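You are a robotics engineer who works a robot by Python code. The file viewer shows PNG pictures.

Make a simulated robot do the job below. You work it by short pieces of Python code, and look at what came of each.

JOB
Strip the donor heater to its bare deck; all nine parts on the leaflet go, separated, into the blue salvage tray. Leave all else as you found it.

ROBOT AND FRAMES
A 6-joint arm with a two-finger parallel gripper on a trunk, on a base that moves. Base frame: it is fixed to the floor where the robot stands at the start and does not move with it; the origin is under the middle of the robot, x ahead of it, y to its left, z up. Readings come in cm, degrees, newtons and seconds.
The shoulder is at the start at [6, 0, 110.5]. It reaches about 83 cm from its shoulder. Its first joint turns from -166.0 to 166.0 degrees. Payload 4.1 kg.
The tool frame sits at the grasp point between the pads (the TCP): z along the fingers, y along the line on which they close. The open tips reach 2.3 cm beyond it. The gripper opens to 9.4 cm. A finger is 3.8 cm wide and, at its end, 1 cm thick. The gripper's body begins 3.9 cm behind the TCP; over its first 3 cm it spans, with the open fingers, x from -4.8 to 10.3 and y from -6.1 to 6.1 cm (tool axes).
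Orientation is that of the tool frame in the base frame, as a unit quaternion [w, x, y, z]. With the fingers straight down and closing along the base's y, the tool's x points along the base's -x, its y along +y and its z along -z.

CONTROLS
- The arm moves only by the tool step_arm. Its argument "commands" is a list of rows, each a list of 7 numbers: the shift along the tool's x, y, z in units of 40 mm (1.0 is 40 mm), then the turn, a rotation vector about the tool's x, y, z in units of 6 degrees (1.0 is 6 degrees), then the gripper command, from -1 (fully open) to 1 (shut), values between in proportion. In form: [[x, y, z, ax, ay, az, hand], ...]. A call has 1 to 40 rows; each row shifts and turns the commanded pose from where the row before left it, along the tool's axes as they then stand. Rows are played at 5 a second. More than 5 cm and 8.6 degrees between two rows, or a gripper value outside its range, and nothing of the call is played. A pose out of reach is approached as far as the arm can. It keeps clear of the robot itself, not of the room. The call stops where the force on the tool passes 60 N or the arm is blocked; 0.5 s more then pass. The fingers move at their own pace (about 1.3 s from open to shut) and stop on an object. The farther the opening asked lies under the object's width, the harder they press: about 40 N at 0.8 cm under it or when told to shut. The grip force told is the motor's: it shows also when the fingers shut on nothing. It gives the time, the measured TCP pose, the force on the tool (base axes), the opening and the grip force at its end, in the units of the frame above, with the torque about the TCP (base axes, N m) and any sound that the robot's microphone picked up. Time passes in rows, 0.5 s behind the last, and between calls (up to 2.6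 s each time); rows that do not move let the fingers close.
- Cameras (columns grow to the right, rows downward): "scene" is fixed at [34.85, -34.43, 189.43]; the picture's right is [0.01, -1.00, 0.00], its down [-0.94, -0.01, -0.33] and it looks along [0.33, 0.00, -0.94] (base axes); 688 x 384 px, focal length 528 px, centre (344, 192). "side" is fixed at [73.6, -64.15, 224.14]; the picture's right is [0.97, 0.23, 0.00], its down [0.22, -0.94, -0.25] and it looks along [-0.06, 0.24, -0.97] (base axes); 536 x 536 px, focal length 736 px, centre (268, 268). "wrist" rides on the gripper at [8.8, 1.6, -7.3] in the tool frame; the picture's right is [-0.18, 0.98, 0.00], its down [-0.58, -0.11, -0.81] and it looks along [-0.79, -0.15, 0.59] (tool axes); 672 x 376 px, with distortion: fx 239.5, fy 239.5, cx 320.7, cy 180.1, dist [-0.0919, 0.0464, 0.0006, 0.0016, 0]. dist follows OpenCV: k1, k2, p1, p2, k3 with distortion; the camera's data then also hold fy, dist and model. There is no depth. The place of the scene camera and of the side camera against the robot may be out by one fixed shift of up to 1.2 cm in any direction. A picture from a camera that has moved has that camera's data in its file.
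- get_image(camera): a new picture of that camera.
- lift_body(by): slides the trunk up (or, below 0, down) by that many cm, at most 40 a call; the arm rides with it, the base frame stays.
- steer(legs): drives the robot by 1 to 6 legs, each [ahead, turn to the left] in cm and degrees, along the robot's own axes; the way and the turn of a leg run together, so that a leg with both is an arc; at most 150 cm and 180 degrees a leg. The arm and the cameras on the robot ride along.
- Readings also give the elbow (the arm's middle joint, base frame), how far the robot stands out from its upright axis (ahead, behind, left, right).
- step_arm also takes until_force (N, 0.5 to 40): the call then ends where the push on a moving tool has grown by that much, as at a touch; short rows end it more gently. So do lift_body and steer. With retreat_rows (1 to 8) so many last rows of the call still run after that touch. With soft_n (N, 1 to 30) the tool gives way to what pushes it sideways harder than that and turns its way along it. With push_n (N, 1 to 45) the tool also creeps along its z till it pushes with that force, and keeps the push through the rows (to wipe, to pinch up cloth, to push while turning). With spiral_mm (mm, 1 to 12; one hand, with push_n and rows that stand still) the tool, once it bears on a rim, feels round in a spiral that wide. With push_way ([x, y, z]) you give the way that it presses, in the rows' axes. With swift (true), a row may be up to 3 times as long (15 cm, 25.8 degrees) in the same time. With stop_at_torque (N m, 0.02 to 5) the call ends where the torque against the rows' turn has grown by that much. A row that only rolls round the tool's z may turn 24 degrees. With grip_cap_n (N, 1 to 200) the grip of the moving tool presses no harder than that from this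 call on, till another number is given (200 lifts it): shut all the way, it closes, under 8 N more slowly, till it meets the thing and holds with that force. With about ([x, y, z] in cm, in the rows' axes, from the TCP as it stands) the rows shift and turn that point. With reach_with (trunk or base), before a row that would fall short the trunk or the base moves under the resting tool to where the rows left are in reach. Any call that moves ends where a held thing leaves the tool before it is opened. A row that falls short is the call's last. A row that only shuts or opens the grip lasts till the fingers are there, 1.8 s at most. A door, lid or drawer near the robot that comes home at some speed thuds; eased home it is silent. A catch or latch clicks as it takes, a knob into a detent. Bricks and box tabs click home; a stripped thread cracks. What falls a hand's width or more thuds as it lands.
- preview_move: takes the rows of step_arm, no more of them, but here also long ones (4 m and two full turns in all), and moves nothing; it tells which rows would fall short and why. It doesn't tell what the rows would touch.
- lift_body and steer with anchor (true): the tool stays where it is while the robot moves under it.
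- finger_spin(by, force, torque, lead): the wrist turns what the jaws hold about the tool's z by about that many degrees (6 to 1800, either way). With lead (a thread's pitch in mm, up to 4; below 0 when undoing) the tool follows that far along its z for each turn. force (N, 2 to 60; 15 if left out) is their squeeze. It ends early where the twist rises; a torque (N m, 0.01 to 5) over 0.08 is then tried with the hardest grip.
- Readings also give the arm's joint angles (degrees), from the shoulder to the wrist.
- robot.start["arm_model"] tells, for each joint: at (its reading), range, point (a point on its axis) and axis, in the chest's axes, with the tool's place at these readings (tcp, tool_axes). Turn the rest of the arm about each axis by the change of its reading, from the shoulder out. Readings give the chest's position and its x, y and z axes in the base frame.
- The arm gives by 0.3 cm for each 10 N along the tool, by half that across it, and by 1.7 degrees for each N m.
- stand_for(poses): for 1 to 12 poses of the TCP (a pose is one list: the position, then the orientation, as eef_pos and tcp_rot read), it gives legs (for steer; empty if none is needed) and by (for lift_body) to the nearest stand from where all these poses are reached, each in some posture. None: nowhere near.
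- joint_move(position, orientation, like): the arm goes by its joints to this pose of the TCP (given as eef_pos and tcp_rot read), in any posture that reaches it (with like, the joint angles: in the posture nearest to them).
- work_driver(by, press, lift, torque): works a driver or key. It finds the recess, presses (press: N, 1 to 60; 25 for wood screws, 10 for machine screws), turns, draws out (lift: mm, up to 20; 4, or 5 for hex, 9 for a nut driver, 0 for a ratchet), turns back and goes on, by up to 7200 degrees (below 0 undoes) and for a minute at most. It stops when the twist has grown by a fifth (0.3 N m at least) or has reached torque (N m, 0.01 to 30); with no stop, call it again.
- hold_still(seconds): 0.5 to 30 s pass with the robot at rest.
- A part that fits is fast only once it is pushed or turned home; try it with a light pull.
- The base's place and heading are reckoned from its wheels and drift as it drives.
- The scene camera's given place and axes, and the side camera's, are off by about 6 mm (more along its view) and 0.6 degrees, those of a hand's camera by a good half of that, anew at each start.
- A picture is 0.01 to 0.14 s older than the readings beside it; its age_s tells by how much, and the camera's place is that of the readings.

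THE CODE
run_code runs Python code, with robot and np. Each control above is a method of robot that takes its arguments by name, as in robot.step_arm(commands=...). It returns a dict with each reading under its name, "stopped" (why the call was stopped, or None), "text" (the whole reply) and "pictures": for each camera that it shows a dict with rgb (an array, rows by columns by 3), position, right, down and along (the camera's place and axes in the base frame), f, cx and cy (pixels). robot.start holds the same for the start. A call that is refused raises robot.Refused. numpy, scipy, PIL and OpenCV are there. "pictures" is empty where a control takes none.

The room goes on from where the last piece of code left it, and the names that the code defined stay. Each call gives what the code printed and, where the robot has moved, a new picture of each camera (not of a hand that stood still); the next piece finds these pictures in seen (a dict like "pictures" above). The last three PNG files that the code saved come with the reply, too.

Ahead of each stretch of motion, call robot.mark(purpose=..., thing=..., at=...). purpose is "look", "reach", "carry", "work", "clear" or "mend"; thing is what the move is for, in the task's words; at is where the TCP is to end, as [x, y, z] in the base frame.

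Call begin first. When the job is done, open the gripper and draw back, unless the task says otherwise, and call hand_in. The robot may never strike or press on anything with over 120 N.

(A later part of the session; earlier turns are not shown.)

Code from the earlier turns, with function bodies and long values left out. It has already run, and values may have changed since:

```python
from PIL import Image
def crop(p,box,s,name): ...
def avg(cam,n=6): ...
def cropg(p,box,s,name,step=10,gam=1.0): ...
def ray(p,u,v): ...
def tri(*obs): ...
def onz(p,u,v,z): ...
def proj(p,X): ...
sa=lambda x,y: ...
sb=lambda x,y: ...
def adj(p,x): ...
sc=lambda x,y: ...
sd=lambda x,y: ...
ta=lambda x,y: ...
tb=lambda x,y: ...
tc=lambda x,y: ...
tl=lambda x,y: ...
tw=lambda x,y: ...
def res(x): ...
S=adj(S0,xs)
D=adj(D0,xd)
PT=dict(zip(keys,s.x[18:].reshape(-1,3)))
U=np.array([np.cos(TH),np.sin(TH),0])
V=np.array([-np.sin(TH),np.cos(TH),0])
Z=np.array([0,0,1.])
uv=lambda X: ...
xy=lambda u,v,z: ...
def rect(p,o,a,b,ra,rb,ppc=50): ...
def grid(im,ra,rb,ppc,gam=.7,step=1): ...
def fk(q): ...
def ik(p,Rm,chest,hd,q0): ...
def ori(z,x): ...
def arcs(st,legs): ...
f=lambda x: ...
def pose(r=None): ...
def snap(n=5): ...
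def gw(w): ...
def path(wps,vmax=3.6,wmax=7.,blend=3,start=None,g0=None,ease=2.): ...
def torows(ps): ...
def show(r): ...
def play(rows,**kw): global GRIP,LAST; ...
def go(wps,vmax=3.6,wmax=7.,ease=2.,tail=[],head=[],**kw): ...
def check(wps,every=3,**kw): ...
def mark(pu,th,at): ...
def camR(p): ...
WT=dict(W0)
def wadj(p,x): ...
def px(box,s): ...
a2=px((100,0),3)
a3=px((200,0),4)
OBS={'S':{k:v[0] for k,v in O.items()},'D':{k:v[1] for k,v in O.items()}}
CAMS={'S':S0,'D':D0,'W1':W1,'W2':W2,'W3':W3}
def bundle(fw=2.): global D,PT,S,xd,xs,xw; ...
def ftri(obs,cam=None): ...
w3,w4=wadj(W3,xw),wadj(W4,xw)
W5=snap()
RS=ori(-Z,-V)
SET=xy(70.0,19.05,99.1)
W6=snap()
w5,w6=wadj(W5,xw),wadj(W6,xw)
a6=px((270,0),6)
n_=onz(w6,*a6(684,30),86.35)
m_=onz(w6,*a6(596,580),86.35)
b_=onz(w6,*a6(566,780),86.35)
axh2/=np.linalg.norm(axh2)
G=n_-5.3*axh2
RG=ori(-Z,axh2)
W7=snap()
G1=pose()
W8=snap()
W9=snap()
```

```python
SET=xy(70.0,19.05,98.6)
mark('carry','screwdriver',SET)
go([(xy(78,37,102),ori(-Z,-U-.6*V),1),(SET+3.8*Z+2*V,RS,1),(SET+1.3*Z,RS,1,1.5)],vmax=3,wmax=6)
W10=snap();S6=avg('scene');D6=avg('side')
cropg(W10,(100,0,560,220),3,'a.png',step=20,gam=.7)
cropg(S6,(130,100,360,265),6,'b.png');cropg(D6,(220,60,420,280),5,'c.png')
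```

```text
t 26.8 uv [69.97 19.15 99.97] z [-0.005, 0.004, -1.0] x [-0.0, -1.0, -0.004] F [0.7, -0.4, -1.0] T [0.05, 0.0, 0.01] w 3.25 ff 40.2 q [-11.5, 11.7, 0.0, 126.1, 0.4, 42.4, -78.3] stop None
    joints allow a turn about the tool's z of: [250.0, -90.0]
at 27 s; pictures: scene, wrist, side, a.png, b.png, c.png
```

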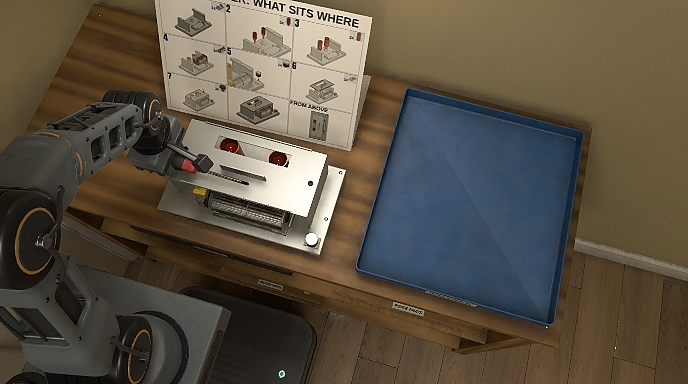

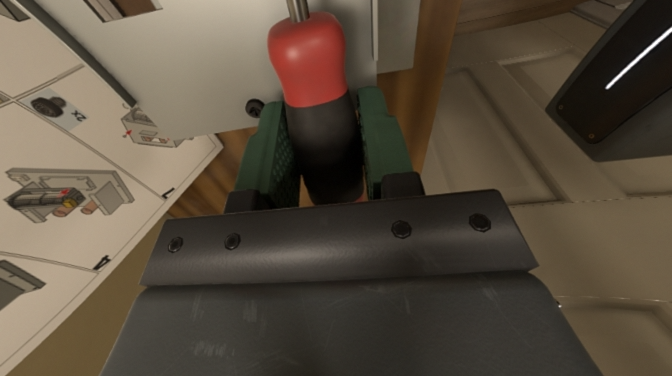

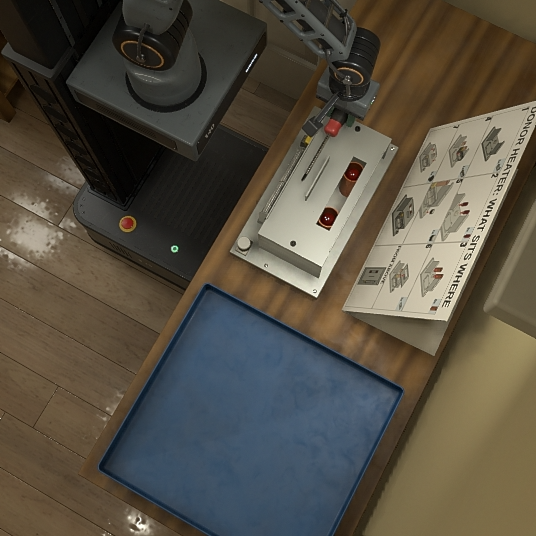

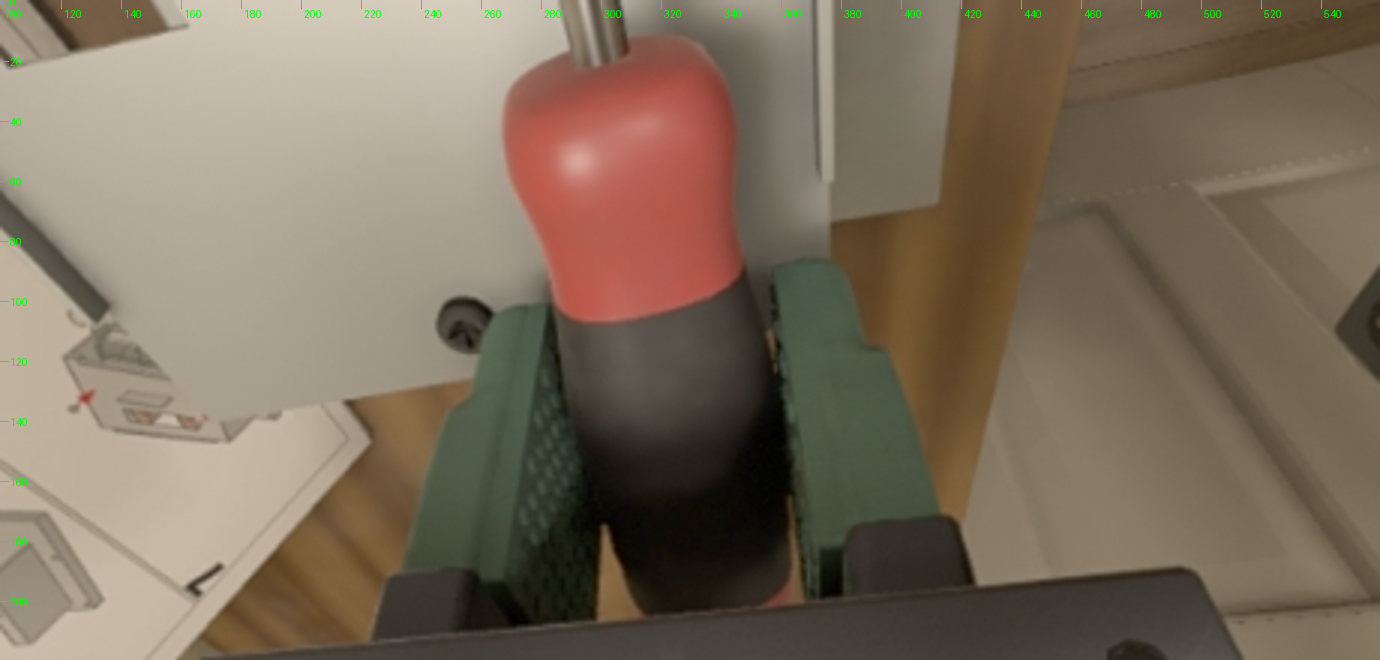

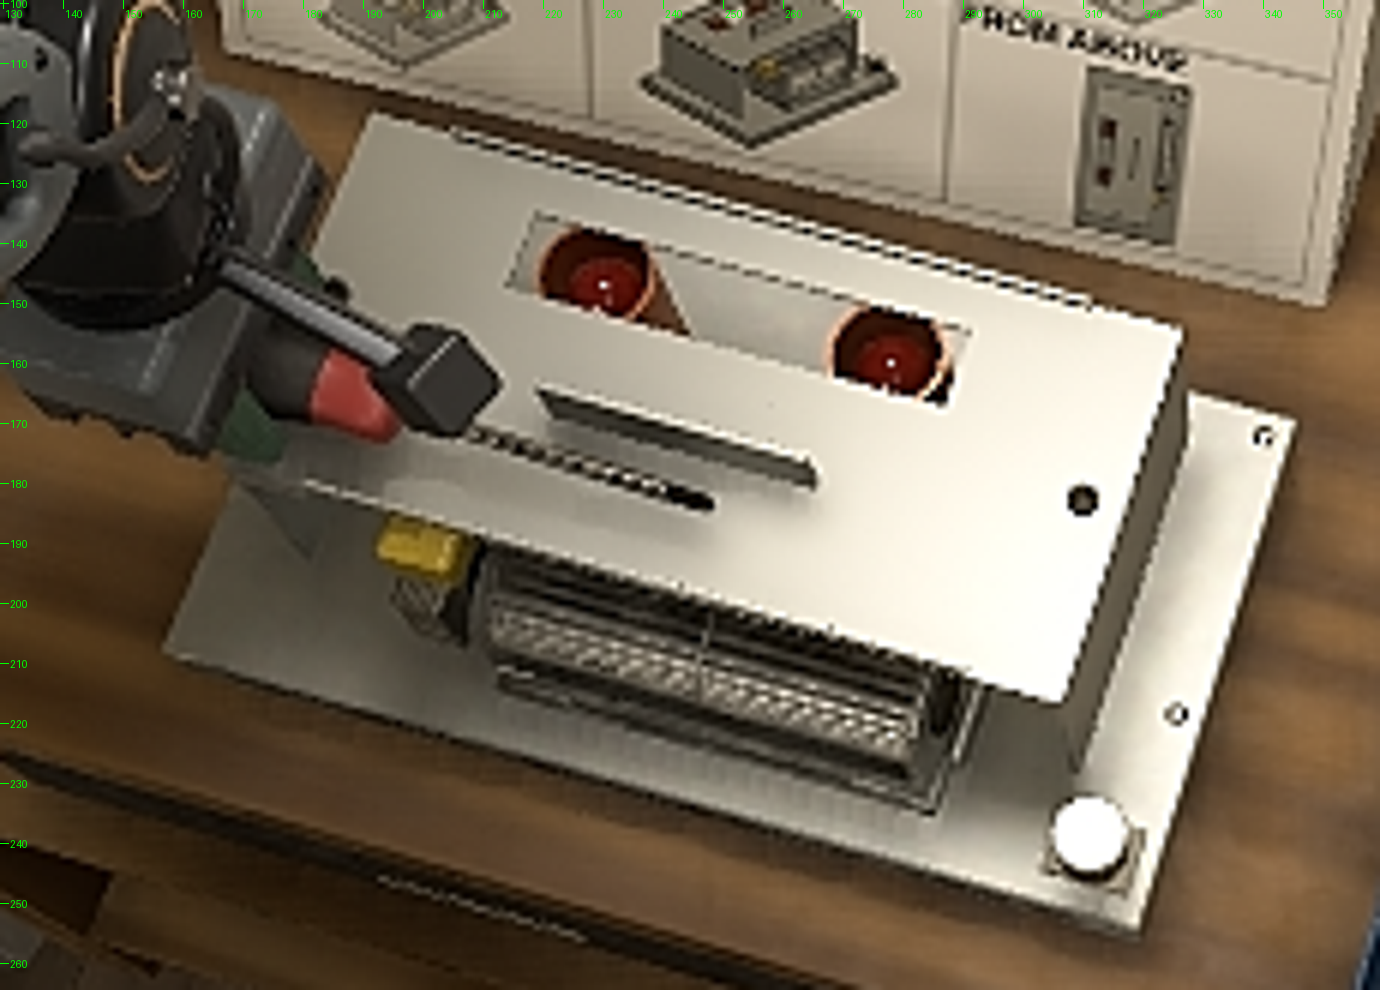

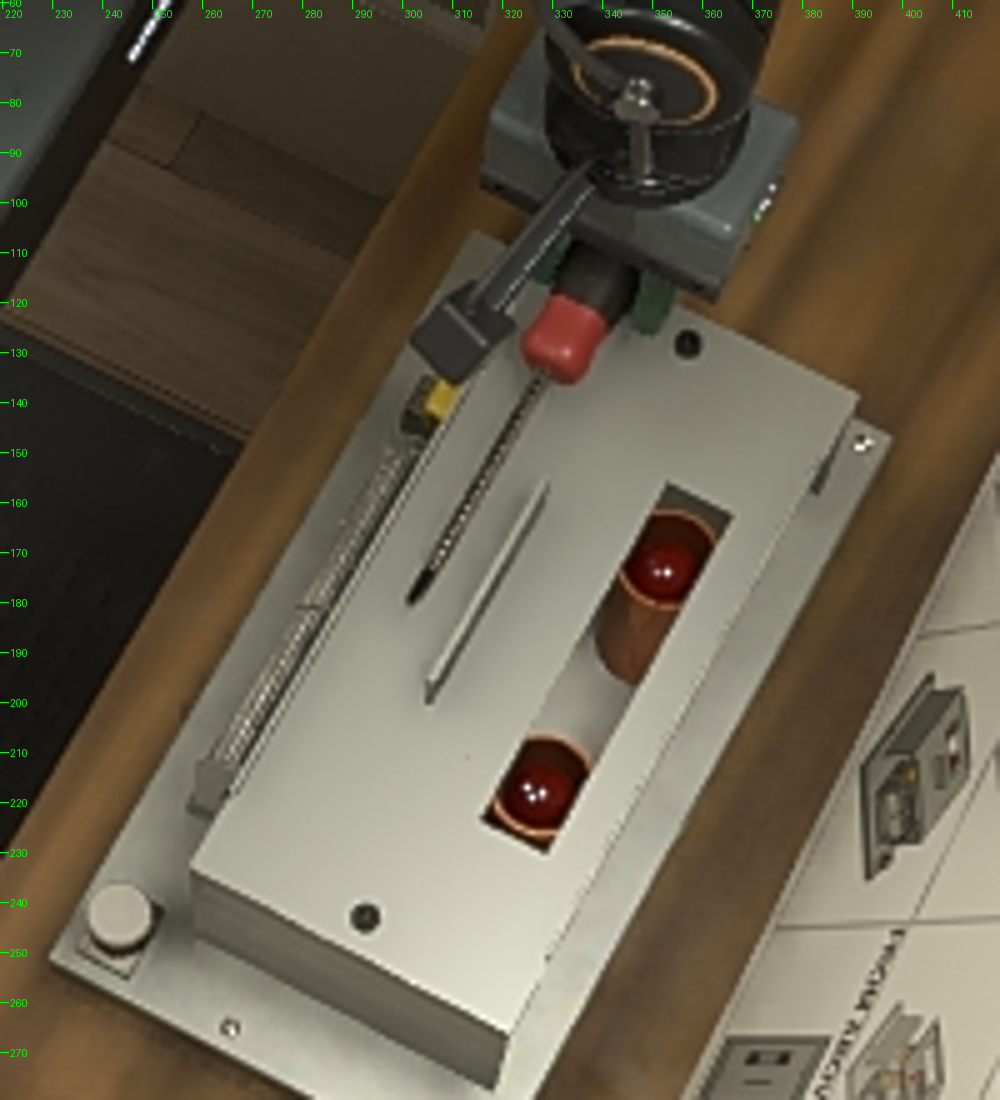

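```python
CAMS['W10']=W10;OBS['W10']={'screwL':a2(464,325),'covBL':a2(204,420),'winFL':a2(189,27),'winBL':a2(10,69),'lfFL':a2(372,441)}
C=bundle(fw=1.)
sS=px((130,100),6);sD=px((220,60),5)
for n,a,b in[('tip',(715,505),(409,604)),('blk',(672,494),(430,570))]:
    X,e=tri((S,*sS(*a)),(D,*sD(*b)));print(n,uv(X),e)
cropg(W10,(235,88,275,128),20,'a.png',step=5,gam=.6)
cropg(W10,(20,80,100,140),12,'b.png',step=10,gam=.7)
cropg(W10,(0,150,150,240),8,'c.png',step=10,gam=.9)
```

```text
[[ 0.66  0.74  0.63  0.25  0.33 -0.06]
 [ 0.07  0.31 -1.51  0.06  0.23 -0.18]
 [-0.82 -0.47  0.03 -0.12  0.06  0.08]
 [-0.    0.02 -0.   -0.   -0.01  0.01]
 [ 0.02  0.02 -0.01  0.    0.01  0.02]
 [ 0.01  0.01 -0.01  0.01 -0.    0.02]
 [-0.03 -0.16  0.01 -0.03 -0.   -0.01]] 41.819370508069355
screwL [73.77 18.26 96.45] {'S': 0.1, 'D': 0.1, 'W1': 0.6, 'W2': 0.4, 'W10': 0.4}
screwR [73.7  -7.09 96.44] {'S': 0.1, 'D': 0.1, 'W2': 0.1}
covFL [67.3  19.54 96.28] {'S': 0.1, 'D': 0.1}
covBL [80.32 19.5  96.3 ] {'S': 0.4, 'D': 0.3, 'W1': 0.7, 'W10': 1.2}
covBR [80.19 -8.4  96.28] {'S': 0.3, 'D': 0.2, 'W1': 0.8}
covFR [67.26 -8.36 96.28] {'S': 0.1, 'D': 0.2, 'W1': 0.3, 'W2': 0.7}
deckFL [62.92 22.97 87.2 ] {'S': 0.2, 'D': 0.1}
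deckFR [ 62.77 -11.77  87.21] {'S': 0.1, 'D': 0.3, 'W1': 0.6}
deckBR [ 81.57 -11.8   87.2 ] {'S': 0.2, 'D': 0.1, 'W1': 0.1}
knob [64.82 -9.65 90.07] {'S': 0.4, 'D': 0.3, 'W1': 0.4, 'W2': 0.5}
h1 [ 80.64 -10.88  87.32] {'S': 0.2, 'D': 0.1, 'W1': 0.6}
h2 [ 70.2  -10.86  87.29] {'S': 0.3, 'D': 0.2, 'W1': 0.1}
slL [76.98 10.56 95.72] {'S': 0.2, 'D': 0.1, 'W2': 0.2}
slR [76.94  0.56 95.71] {'S': 0.0, 'D': 0.0}
winFL [75.59 13.06 96.27] {'S': 0.1, 'D': 0.1, 'W1': 0.6, 'W2': 0.4, 'W10': 0.2}
winBL [78.37 13.06 96.27] {'S': 0.3, 'D': 0.3, 'W1': 1.2, 'W2': 0.6, 'W10': 0.3}
winFR [75.56 -1.86 96.28] {'S': 0.5, 'D': 0.4}
winBR [78.32 -1.87 96.28] {'S': 0.2, 'D': 0.1}
tip [74.09 51.2  85.15] {'S': 0.0, 'D': 0.0}
hole [91.77 44.32 87.94] {'S': 0.1, 'D': 0.2, 'W3': 0.1}
trFL [ 62.11 -19.5   88.31] {'S': 1.7, 'D': 0.7}
trBL [103.16 -19.57  88.32] {'S': 0.2, 'D': 0.1}
trFR [ 62.02 -57.64  88.32] {'S': 0.7, 'D': 0.4}
tabFR [ 58.64 -60.48  85.28] {'S': 0.4, 'D': 0.3}
lfFR [ 86.86 -11.35  85.27] {'S': 0.2, 'D': 0.3, 'W1': 0.6}
lfFL [85.49 30.67 85.3 ] {'S': 0.1, 'D': 0.5, 'W2': 0.7, 'W3': 0.8, 'W10': 0.6}
lfTR [102.03 -10.82 111.11] {'S': 0.1, 'D': 0.0}
lfBR [105.82 -10.74  85.28] {'S': 0.2, 'D': 0.1, 'W1': 0.5}
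h3 [80.73 22.13 87.19] {'D': 0.4, 'W2': 0.8, 'W3': 0.4}
deckBL [81.72 22.95 87.18] {'D': 0.3, 'W2': 0.8}
finL [71.86 10.05 98.8 ] {'W1': 0.2, 'W2': 0.2}
finLb [71.8  10.02 96.44] {'W1': 0.1, 'W2': 0.1}
[[ 0.36 -1.26 -0.36  0.04  0.26  0.37 -0.04 -0.   -0.95  0.18 -0.74  0.7 ]
 [ 0.39  0.34  0.09  0.37 -0.32  2.02 -0.31  0.25  0.14  0.53 -1.34 -0.69]]
tip [69.78  3.44 98.45] [0.02 0.02]
blk [69.81  4.94 98.31] [0.09 0.09]
at 27 s; pictures: a.png, b.png, c.png
```

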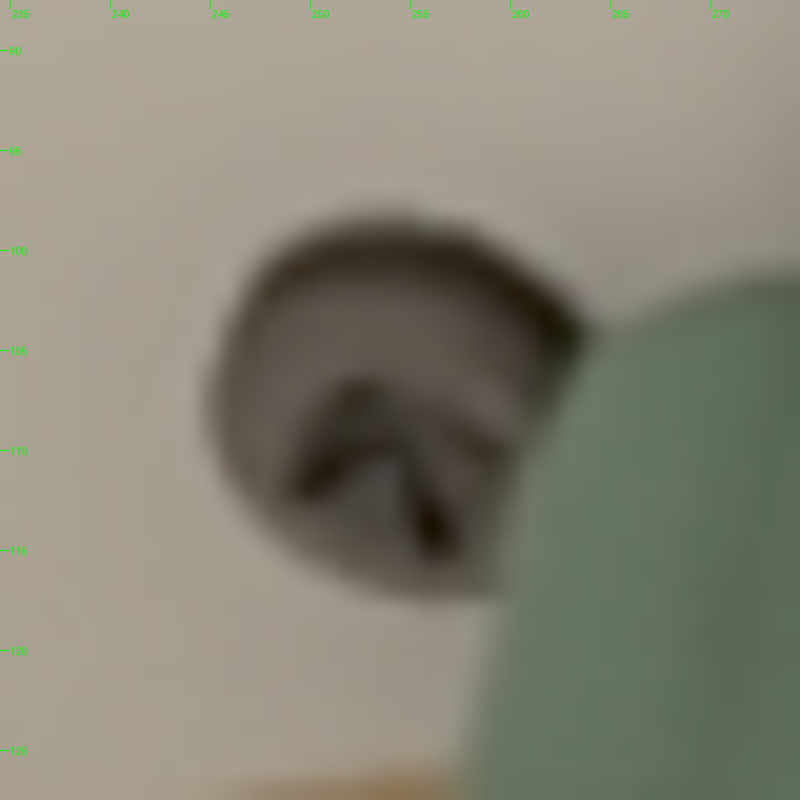

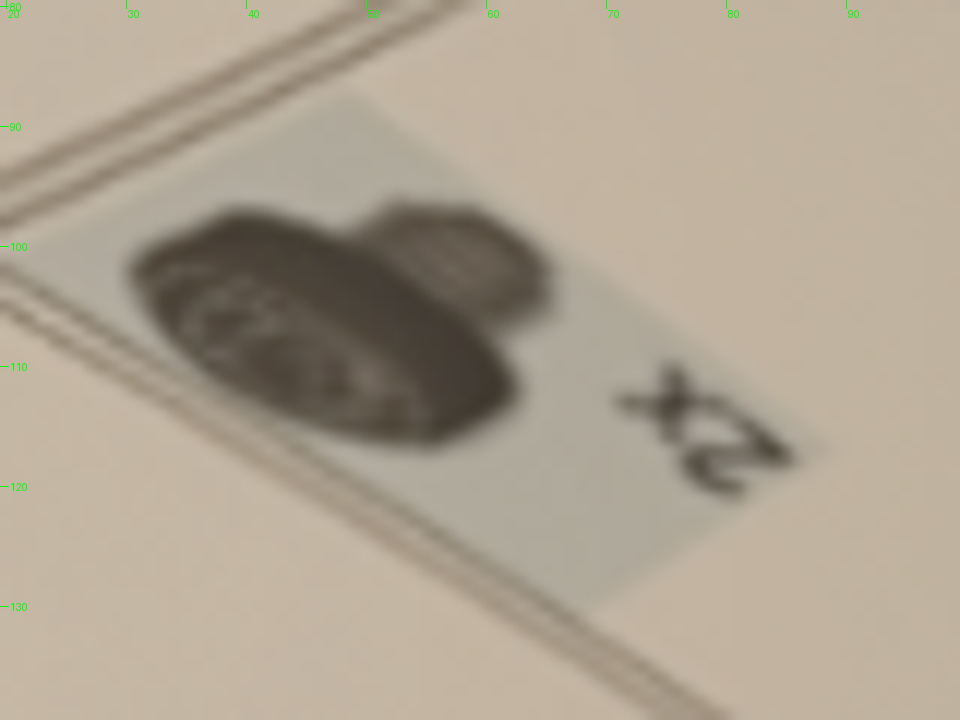

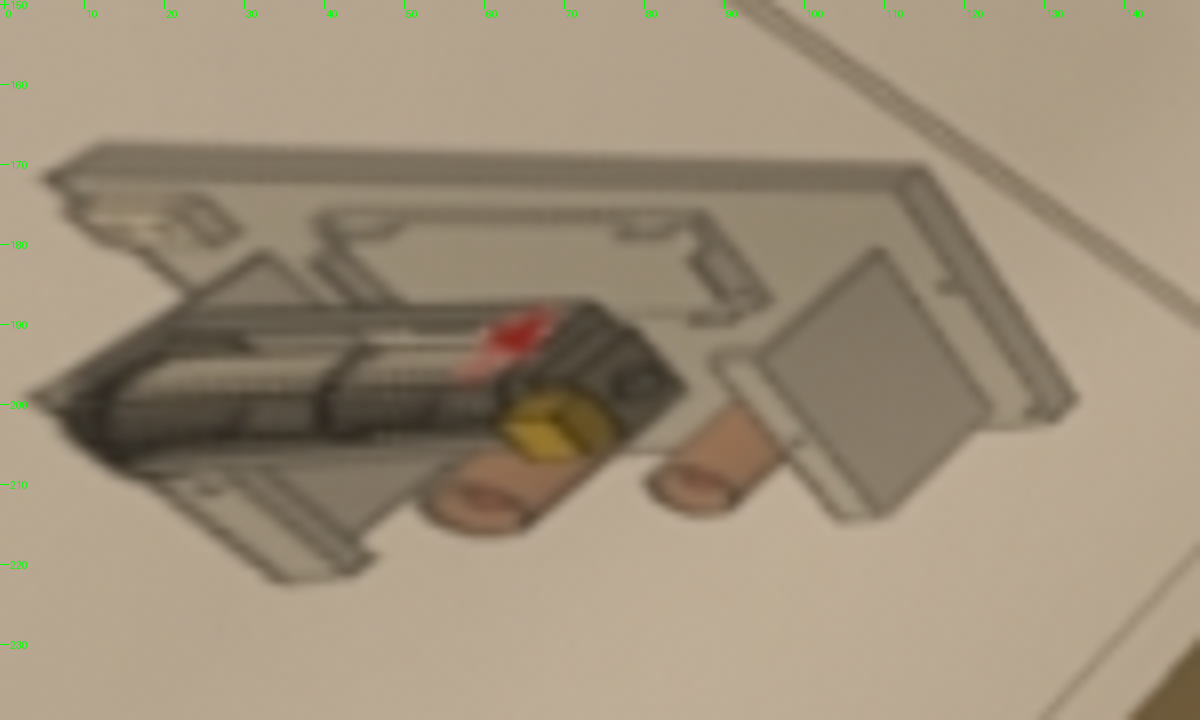

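```python
w=C['W10'];lip=uv(onz(w,*a2(826,182),96.7));print('lip end',lip,uv(onz(w,*a2(111,304),96.3)))
SET=xy(69.8,19.3,98.6)
assert lip[1]<17.3
go([(SET+.6*Z,RS,1,.4),(SET-.5*Z,RS,1,.15)],ease=.3,until_force=3)
print(uv(pose()[0]))
```

```text
lip end [67.29 16.68 96.7 ] [80.07 16.53 96.3 ]
t 28.8 uv [69.61 19.41 98.83] z [-0.001, -0.004, -1.0] x [-0.002, -1.0, 0.004] F [0.1, 0.3, 1.1] T [0.01, 0.0, 0.03] w 3.25 ff 39.8 q [-12.1, 13.2, 0.0, 126.9, -0.3, 40.0, -77.1] stop stopped in row 8: the force on the tool changed by as much as was asked; the commanded pose now lies on the row's line, as far along as the tool got
    joints allow a turn about the tool's z of: [250.0, -90.0]
    stopped in row 8: the force on the tool changed by as much as was asked; the commanded pose now lies on the row's line, as far along as the tool got
[69.61 19.41 98.83]
at 29 s; pictures: scene, wrist, side
```

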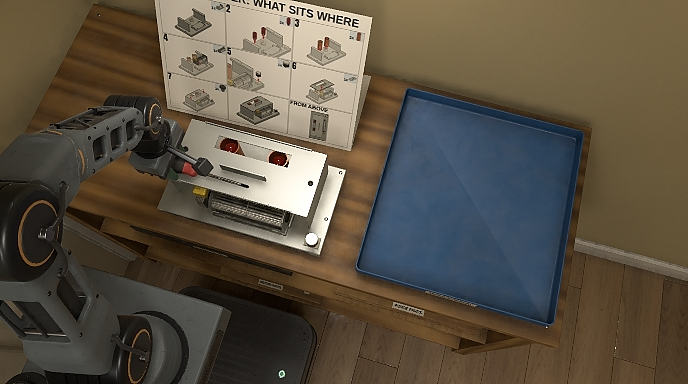

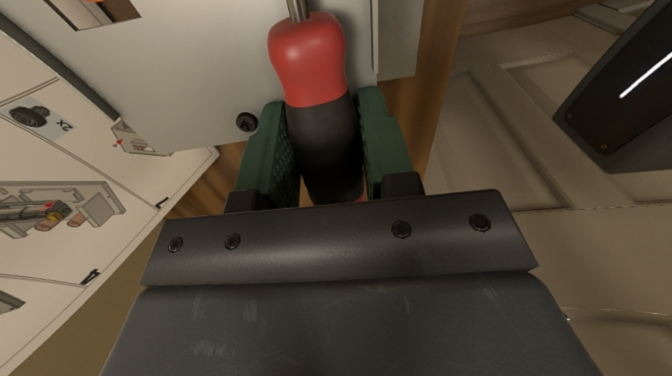

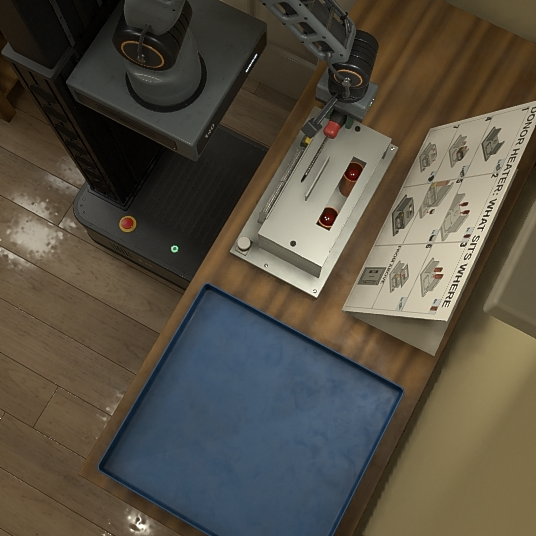

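```python
SETP=pose();W11=snap()
mark('reach','screwdriver',xy(69.8,22.0,97.9))
play([[0,0,-.01,0,0,0,gw(4.1)],[0,0,0,0,0,0,gw(4.1)],[0,0,0,0,0,0,gw(4.1)]])
W12=snap()
def RT(th):t=np.radians(th);return ori(-Z*np.cos(t)-V*np.sin(t),-V*np.cos(t)+Z*np.sin(t))
wps=[(xy(69.8,20.2,99.8),RT(3),gw(4.6),.7),(xy(69.8,23.2,99.5),RT(40),gw(6)),(xy(69.8,23.4,98.0),RT(87.5),gw(6))]
check(wps,wmax=5.5)
print(robot.preview_move(commands=torows(path(wps,wmax=5.5)))['text'])
Image.fromarray(np.hstack([W11['rgb'][:220,230:430],W12['rgb'][:220,230:430]])).resize((1400,770),Image.BICUBIC).point(lambda v:255*(v/255)**.6).save('a.png')
```

```text
t 30.0 uv [69.61 19.42 98.82] z [-0.004, -0.005, -1.0] x [-0.002, -1.0, 0.005] F [1.4, 0.6, -0.6] T [0.01, -0.01, 0.03] w 4.07 ff 0.0 q [-12.2, 13.3, 0.0, 126.9, -0.3, 40.0, -77.1] stop None
    mean force: [-0.18, -0.04, 0.19]
    joints allow a turn about the tool's z of: [250.0, -90.0]
0 [69.61 19.42 98.82] [-12.  13.   0. 127.  -0.  40. -77.] 0.0
3 [69.78 20.24 99.67] [-16.  13.   0. 125.  -6.  43. -69.] 0.0
6 [69.8  21.52 99.67] [-24.  17.   0. 121. -22.  52. -50.] 0.0
9 [69.8  22.79 99.54] [-31.  24.   0. 116. -33.  64. -37.] 0.0
12 [69.8  23.25 99.16] [-36.  32.   0. 111. -40.  77. -30.] 0.0
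15 [69.8  23.31 98.66] [-39.  40.   0. 107. -45.  89. -25.] 0.0
18 [69.8  23.38 98.16] [-40.  49.   0. 103. -50. 101. -22.] 0.0
20 [69.8 23.4 98. ] [-40.  51.   0. 102. -52. 105. -21.] 0.0
every row is in reach
at 30 s; pictures: scene, wrist, side, a.png
```

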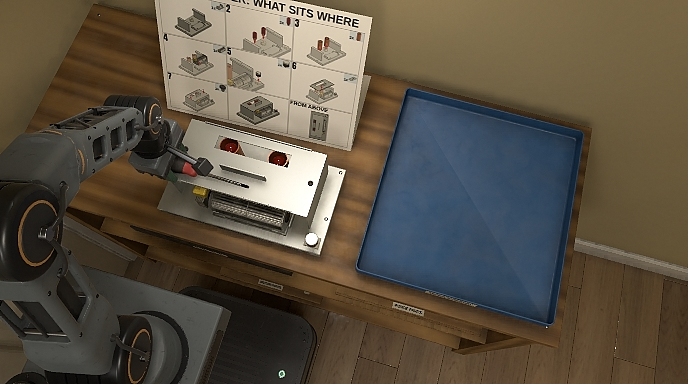

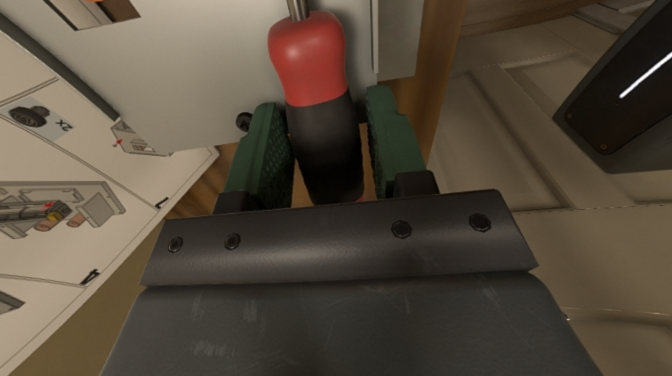

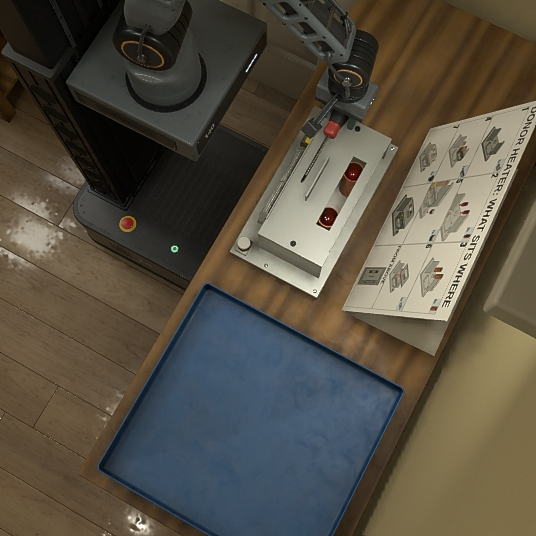

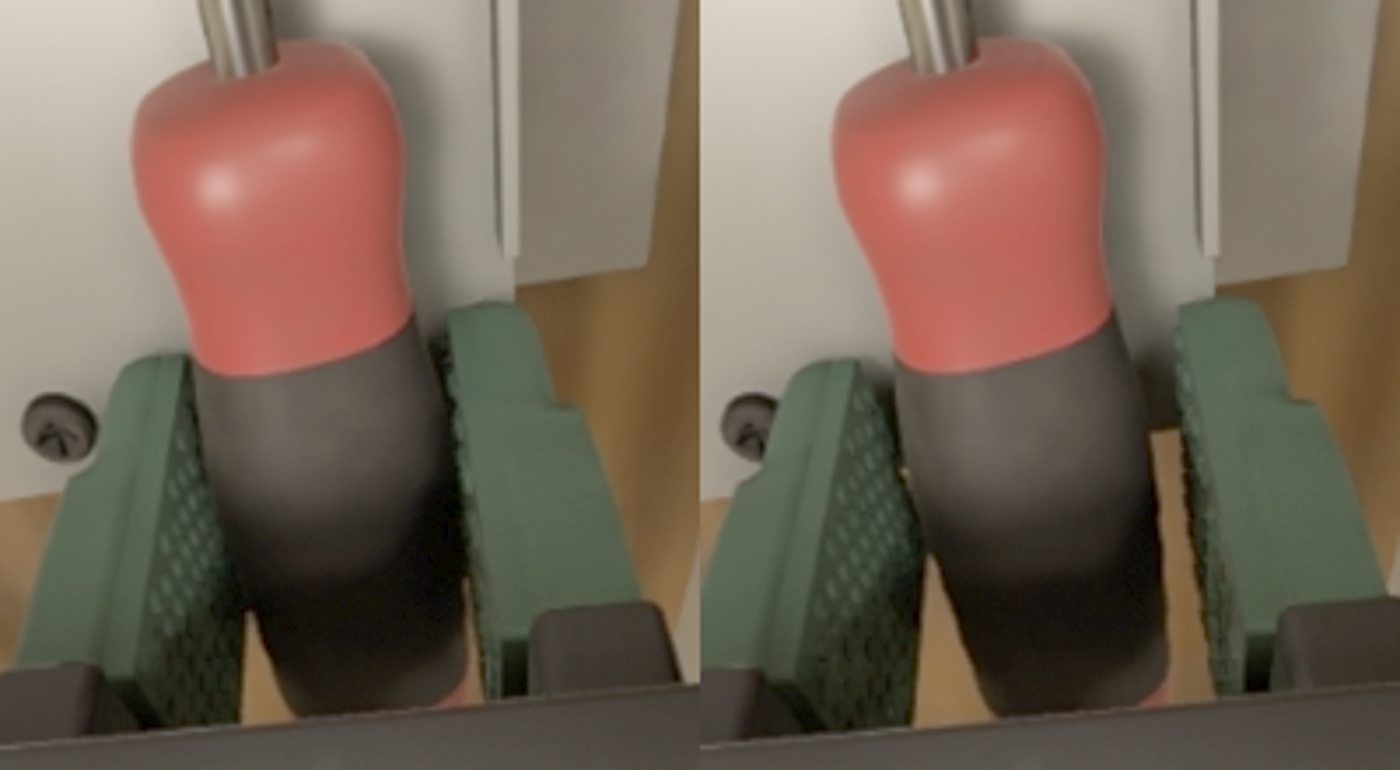

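```python
wps=[(xy(69.62,20.2,99.9),RT(3),gw(4.8),.7),(xy(69.65,23.2,99.6),RT(40),gw(6)),(xy(69.65,23.3,97.95),RT(87.5),gw(6))]
go(wps,wmax=5.5)
W13=snap(8);S7=avg('scene');D7=avg('side')
cropg(W13,(170,0,470,215),4.5,'a.png',step=10,gam=.7)
cropg(S7,(110,120,270,210),8,'b.png');cropg(D7,(280,60,400,200),7,'c.png')
```

```text
t 34.3 uv [69.99 23.38 98.03] z [0.002, -0.999, -0.047] x [-0.008, -0.047, 0.999] F [-0.5, 0.1, 0.7] T [0.0, -0.01, 0.01] w 6.08 ff 0.1 q [-40.1, 51.0, 0.0, 102.1, -51.7, 104.5, -20.4] stop None
    joints allow a turn about the tool's z of: [190.0, -150.0]
at 34 s; pictures: scene, wrist, side, a.png, b.png, c.png
```

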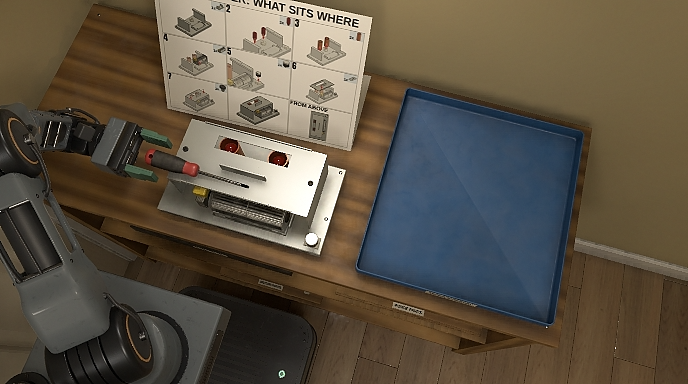

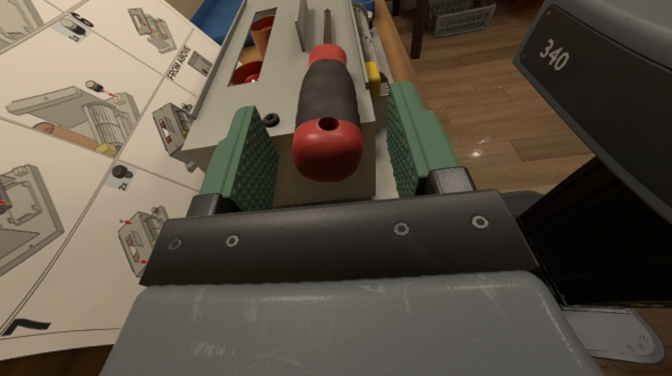

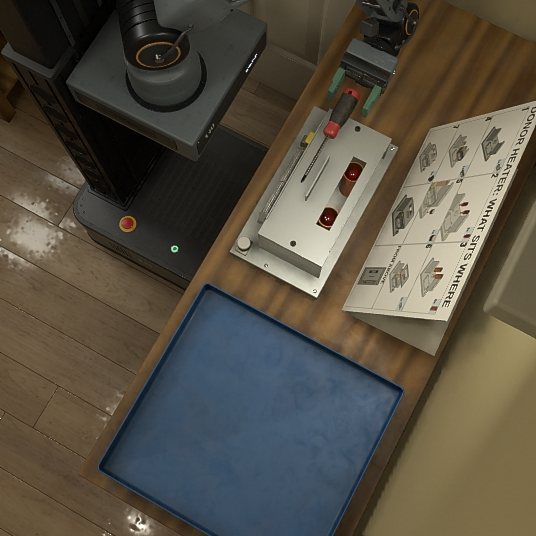

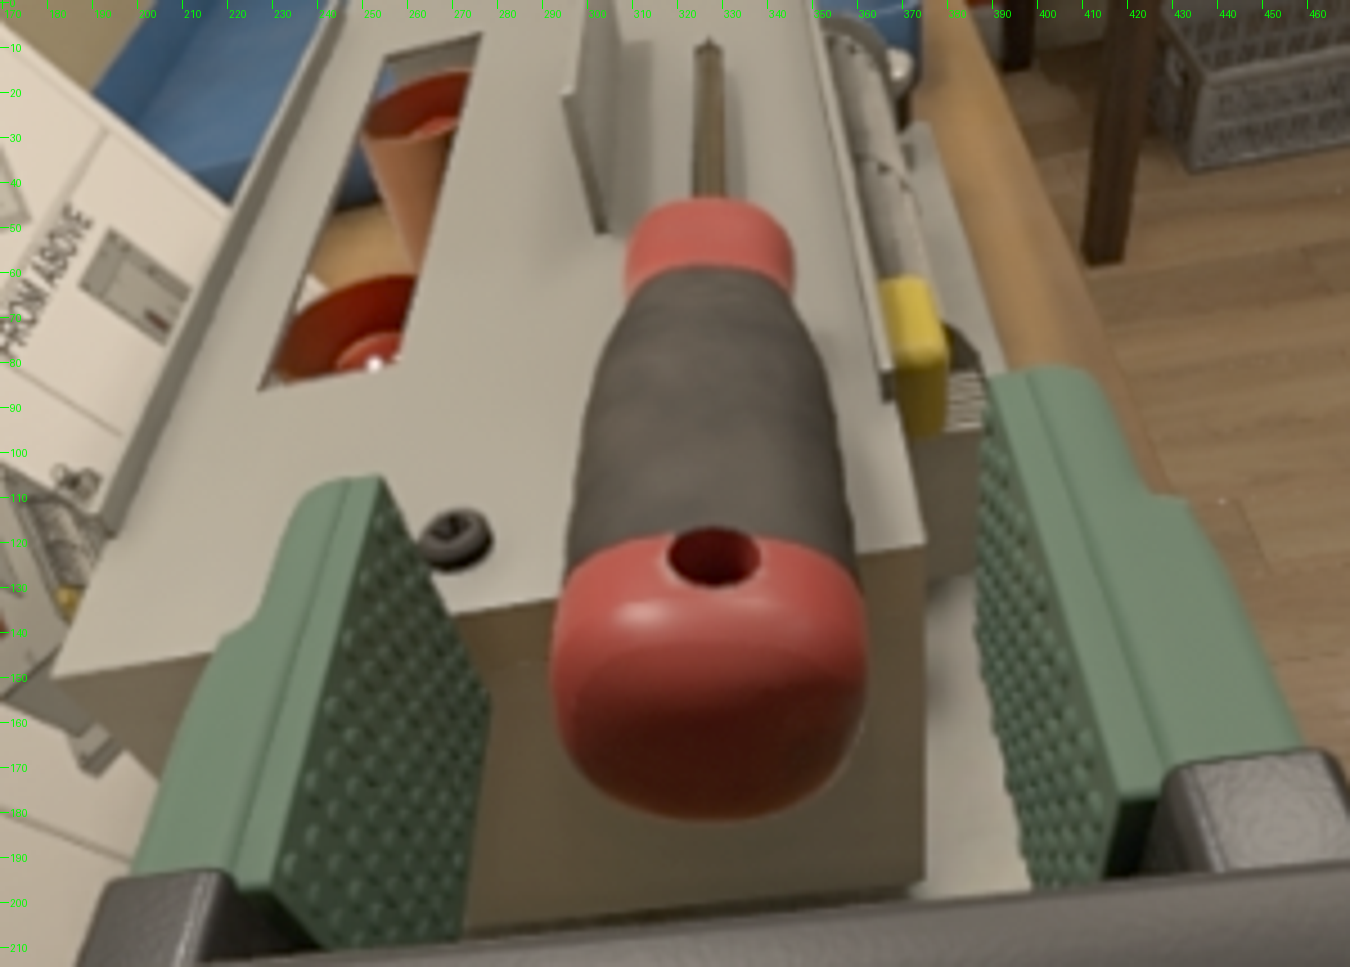

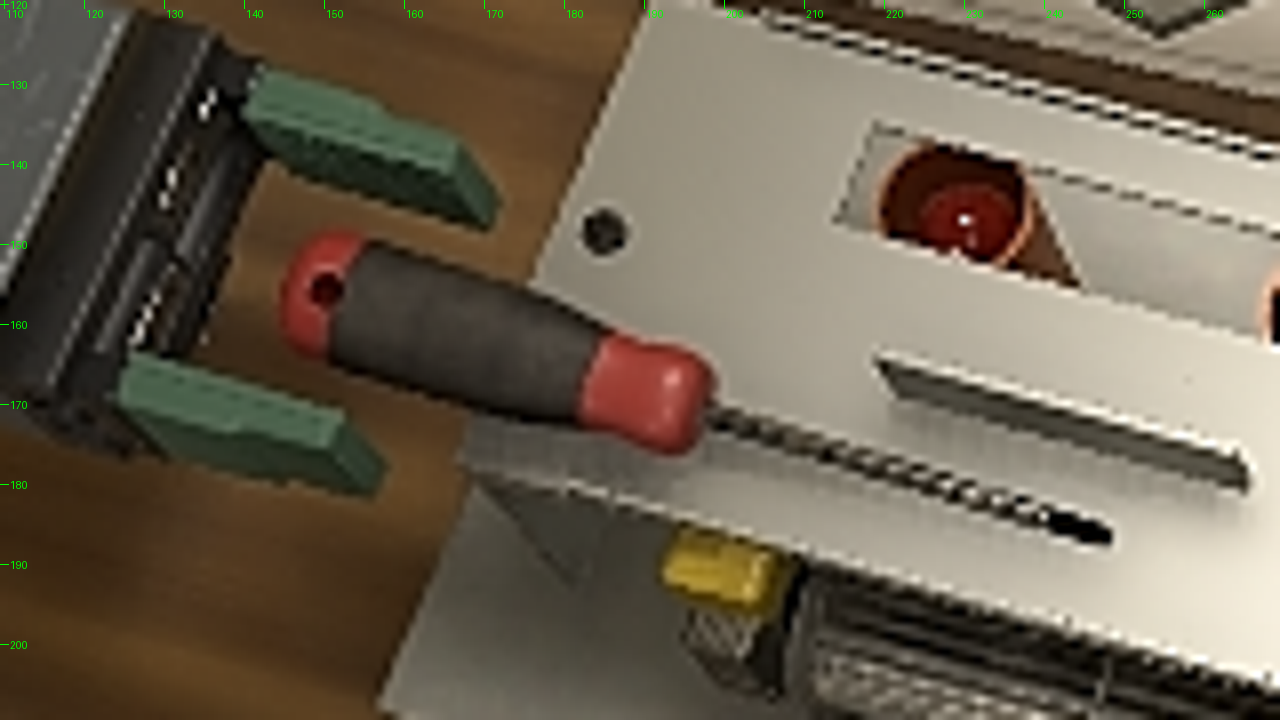

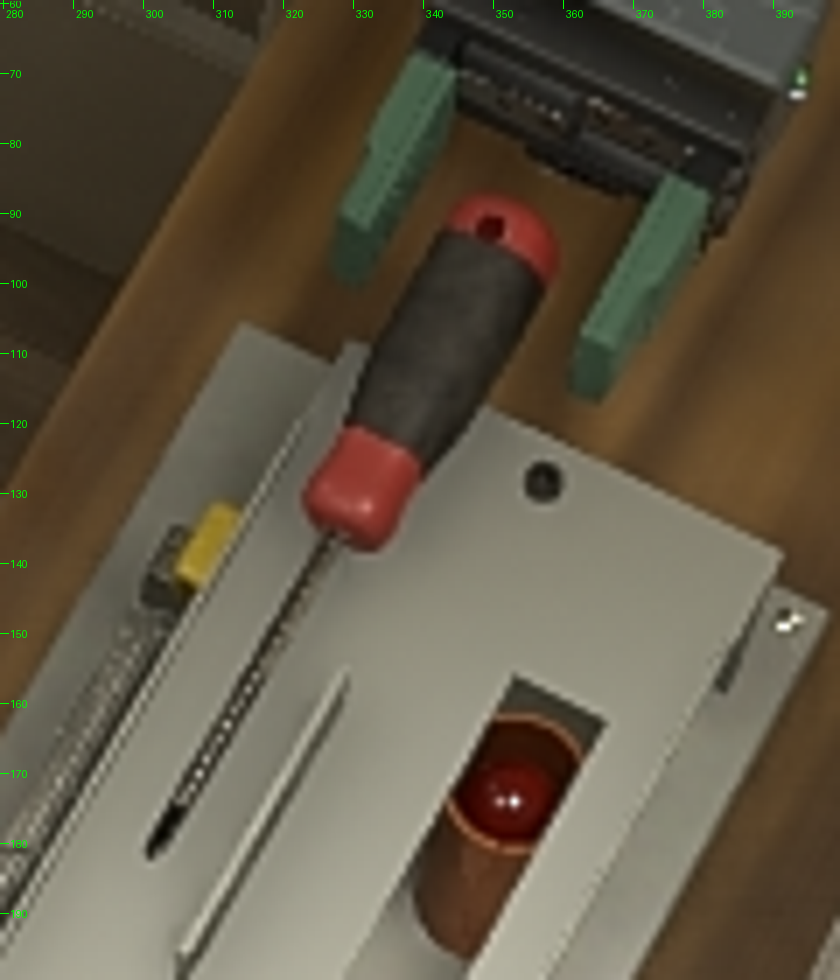

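```python
a13=px((170,0),4.5);s7=px((110,120),8);d7=px((280,60),7)
CAMS['W13']=W13;OBS['W13']={'screwL':a13(454,540),'covBL':a13(50,678),'covFL':a13(926,544),'winFL':a13(398,362),'winBL':a13(257,391),'winFR':a13(483,31),'winBR':a13(383,57),'finL':a13(567,95),'finLb':a13(602,233),'tip2':a13(709,37),'hole2':a13(714,556)}
OBS['S'].update(tip2=s7(1114,538),hole2=s7(327,289));OBS['D'].update(tip2=d7(148,859),hole2=d7(490,227))
C=bundle(fw=1.)
w12=wadj(W12,xw);a12=lambda x,y:(230+(x-700)/3.5-.5,y/3.5-.5)
print('W12 screw',proj(w12,PT['screwL']),a12(756,428))
X,e=tri((w12,*a12(945,60)),(S,*s7(697,412)),(D,*d7(338,530)));print('neck',uv(X),e)
def toolof(c):
    t=wadj(WT,xw);Rt=camR(c)@camR(t).T;return c['position']-Rt@t['position'],Rt
p,Rt=toolof(C['W13']);print('tcp by cam',uv(p),uv(Rt[:,2])*57.3)
for n,Y in[('tip',PT['tip2']),('neck',X),('hole',PT['hole2'])]:print(n,Rt.T@(Y-p))
for n,a,b in[('f1',(445,170),(577,358)),('f2',(342,411),(361,227)),('f1b',(490,231),(569,393)),('f2b',(389,466),(359,288))]:
    Y,e=tri((S,*s7(*a)),(D,*d7(*b)));print(n,Rt.T@(Y-p),e)
# handle silhouettes in the fixed cameras give the axis at the rear
def plane(p,a,b):
    o,d1=ray(p,*a);_,d2=ray(p,*b);n=np.cross(d1,d2);return n/np.linalg.norm(n),o
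ims=[]
for c,im in((S,S7),(D,D7)):
    c=dict(c);c['rgb']=im['rgb'];n=np.cross(Rt[:,2],p-c['position']);n/=np.linalg.norm(n);print(Rt.T@n)
    ims.append(grid(rect(c,p,Rt[:,2],n,(-4,22),(-5,5)),(-4,22),(-5,5),50))
Image.fromarray(np.vstack(ims)).save('a.png')
```

```text
[[ 0.55  0.8   0.69  0.19  0.27  0.01]
 [ 0.01  0.43 -1.38  0.01  0.18 -0.1 ]
 [-0.81 -0.47  0.04 -0.11  0.01  0.06]
 [-0.01  0.02 -0.   -0.   -0.    0.03]
 [ 0.01  0.04 -0.    0.01  0.02  0.02]
 [-0.    0.01 -0.01  0.01  0.01  0.01]
 [-0.04 -0.14  0.01 -0.03  0.   -0.01]
 [ 0.04 -0.01 -0.    0.02 -0.02  0.01]] 46.048851337479206
screwL [73.75 18.27 96.47] {'S': 0.2, 'D': 0.1, 'W1': 0.5, 'W2': 0.4, 'W10': 0.4, 'W13': 0.3}
screwR [73.69 -7.08 96.46] {'S': 0.1, 'D': 0.1, 'W2': 0.1}
covFL [67.23 19.57 96.29] {'S': 0.2, 'D': 0.1, 'W13': 0.3}
covBL [80.27 19.52 96.3 ] {'S': 0.3, 'D': 0.3, 'W1': 0.4, 'W10': 1.9, 'W13': 0.4}
covBR [80.18 -8.38 96.3 ] {'S': 0.3, 'D': 0.2, 'W1': 0.8}
covFR [67.25 -8.36 96.3 ] {'S': 0.1, 'D': 0.2, 'W1': 0.3, 'W2': 0.7}
deckFL [62.88 22.96 87.22] {'S': 0.2, 'D': 0.2}
deckFR [ 62.77 -11.78  87.23] {'S': 0.2, 'D': 0.3, 'W1': 0.6}
deckBR [ 81.58 -11.79  87.22] {'S': 0.2, 'D': 0.1, 'W1': 0.1}
knob [64.81 -9.65 90.07] {'S': 0.4, 'D': 0.3, 'W1': 0.4, 'W2': 0.5}
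h1 [ 80.64 -10.87  87.34] {'S': 0.2, 'D': 0.1, 'W1': 0.6}
h2 [ 70.19 -10.87  87.31] {'S': 0.3, 'D': 0.2, 'W1': 0.1}
slL [76.95 10.58 95.75] {'S': 0.2, 'D': 0.2, 'W2': 0.2}
slR [76.92  0.57 95.73] {'S': 0.0, 'D': 0.0}
winFL [75.55 13.06 96.31] {'S': 0.1, 'D': 0.2, 'W1': 0.8, 'W2': 0.3, 'W10': 0.2, 'W13': 0.4}
winBL [78.31 13.06 96.32] {'S': 0.3, 'D': 0.2, 'W1': 1.4, 'W2': 0.5, 'W10': 0.4, 'W13': 0.4}
winFR [75.54 -1.86 96.31] {'S': 0.5, 'D': 0.5, 'W13': 0.2}
winBR [78.31 -1.85 96.3 ] {'S': 0.2, 'D': 0.1, 'W13': 0.2}
tip [74.01 51.22 85.15] {'S': 0.0, 'D': 0.0}
hole [91.7  44.34 88.  ] {'S': 0.1, 'D': 0.2, 'W3': 0.1}
trFL [ 62.12 -19.52  88.35] {'S': 1.7, 'D': 0.7}
trBL [103.19 -19.54  88.36] {'S': 0.2, 'D': 0.1}
trFR [ 62.07 -57.68  88.36] {'S': 0.7, 'D': 0.4}
tabFR [ 58.69 -60.54  85.31] {'S': 0.3, 'D': 0.3}
lfFR [ 86.87 -11.34  85.3 ] {'S': 0.2, 'D': 0.3, 'W1': 0.7}
lfFL [85.46 30.69 85.32] {'S': 0.1, 'D': 0.6, 'W2': 0.6, 'W3': 0.9, 'W10': 0.6}
lfTR [102.02 -10.77 111.18] {'S': 0.1, 'D': 0.0}
lfBR [105.84 -10.71  85.31] {'S': 0.2, 'D': 0.1, 'W1': 0.5}
tip2 [69.59  3.64 96.96] {'S': 0.0, 'D': 0.1, 'W13': 0.1}
hole2 [69.58 22.65 99.44] {'S': 0.3, 'D': 0.2, 'W13': 0.1}
h3 [80.71 22.14 87.21] {'D': 0.3, 'W2': 0.8, 'W3': 0.3}
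deckBL [81.68 22.95 87.24] {'D': 0.3, 'W2': 0.8}
finL [71.86 10.06 98.83] {'W1': 0.4, 'W2': 0.1, 'W13': 0.2}
finLb [71.85 10.05 96.37] {'W1': 0.4, 'W2': 0.5, 'W13': 0.4}
[[ 0.46 -1.21 -0.26  0.08  0.32  0.38  0.03 -0.   -0.96  0.13 -0.55  0.87]
 [ 0.37  0.38  0.06  0.42 -0.39  2.   -0.38  0.24  0.22  0.64 -1.35 -0.69]]
W12 screw [245.12 122.01] (245.5, 121.78571428571429)
neck [69.73 13.97 97.43] [0.06 0.04 0.04]
tcp by cam [69.89 23.45 98.15] [  0.02 -57.23  -2.69]
tip [-0.25  0.31 19.85]
neck [-0.27  0.17  9.5 ]
hole [1.34 0.31 0.74]
f1 [ 1.07 -3.35  2.47] [0.32 0.32]
f2 [2.12 3.17 2.61] [0.01 0.01]
f1b [-2.09 -3.24  2.4 ] [0. 0.]
f2b [-1.96  3.12  2.41] [0.03 0.03]
[ 0.27 -0.96 -0.  ]
[-0.15 -0.99  0.  ]
at 34 s; pictures: a.png
```

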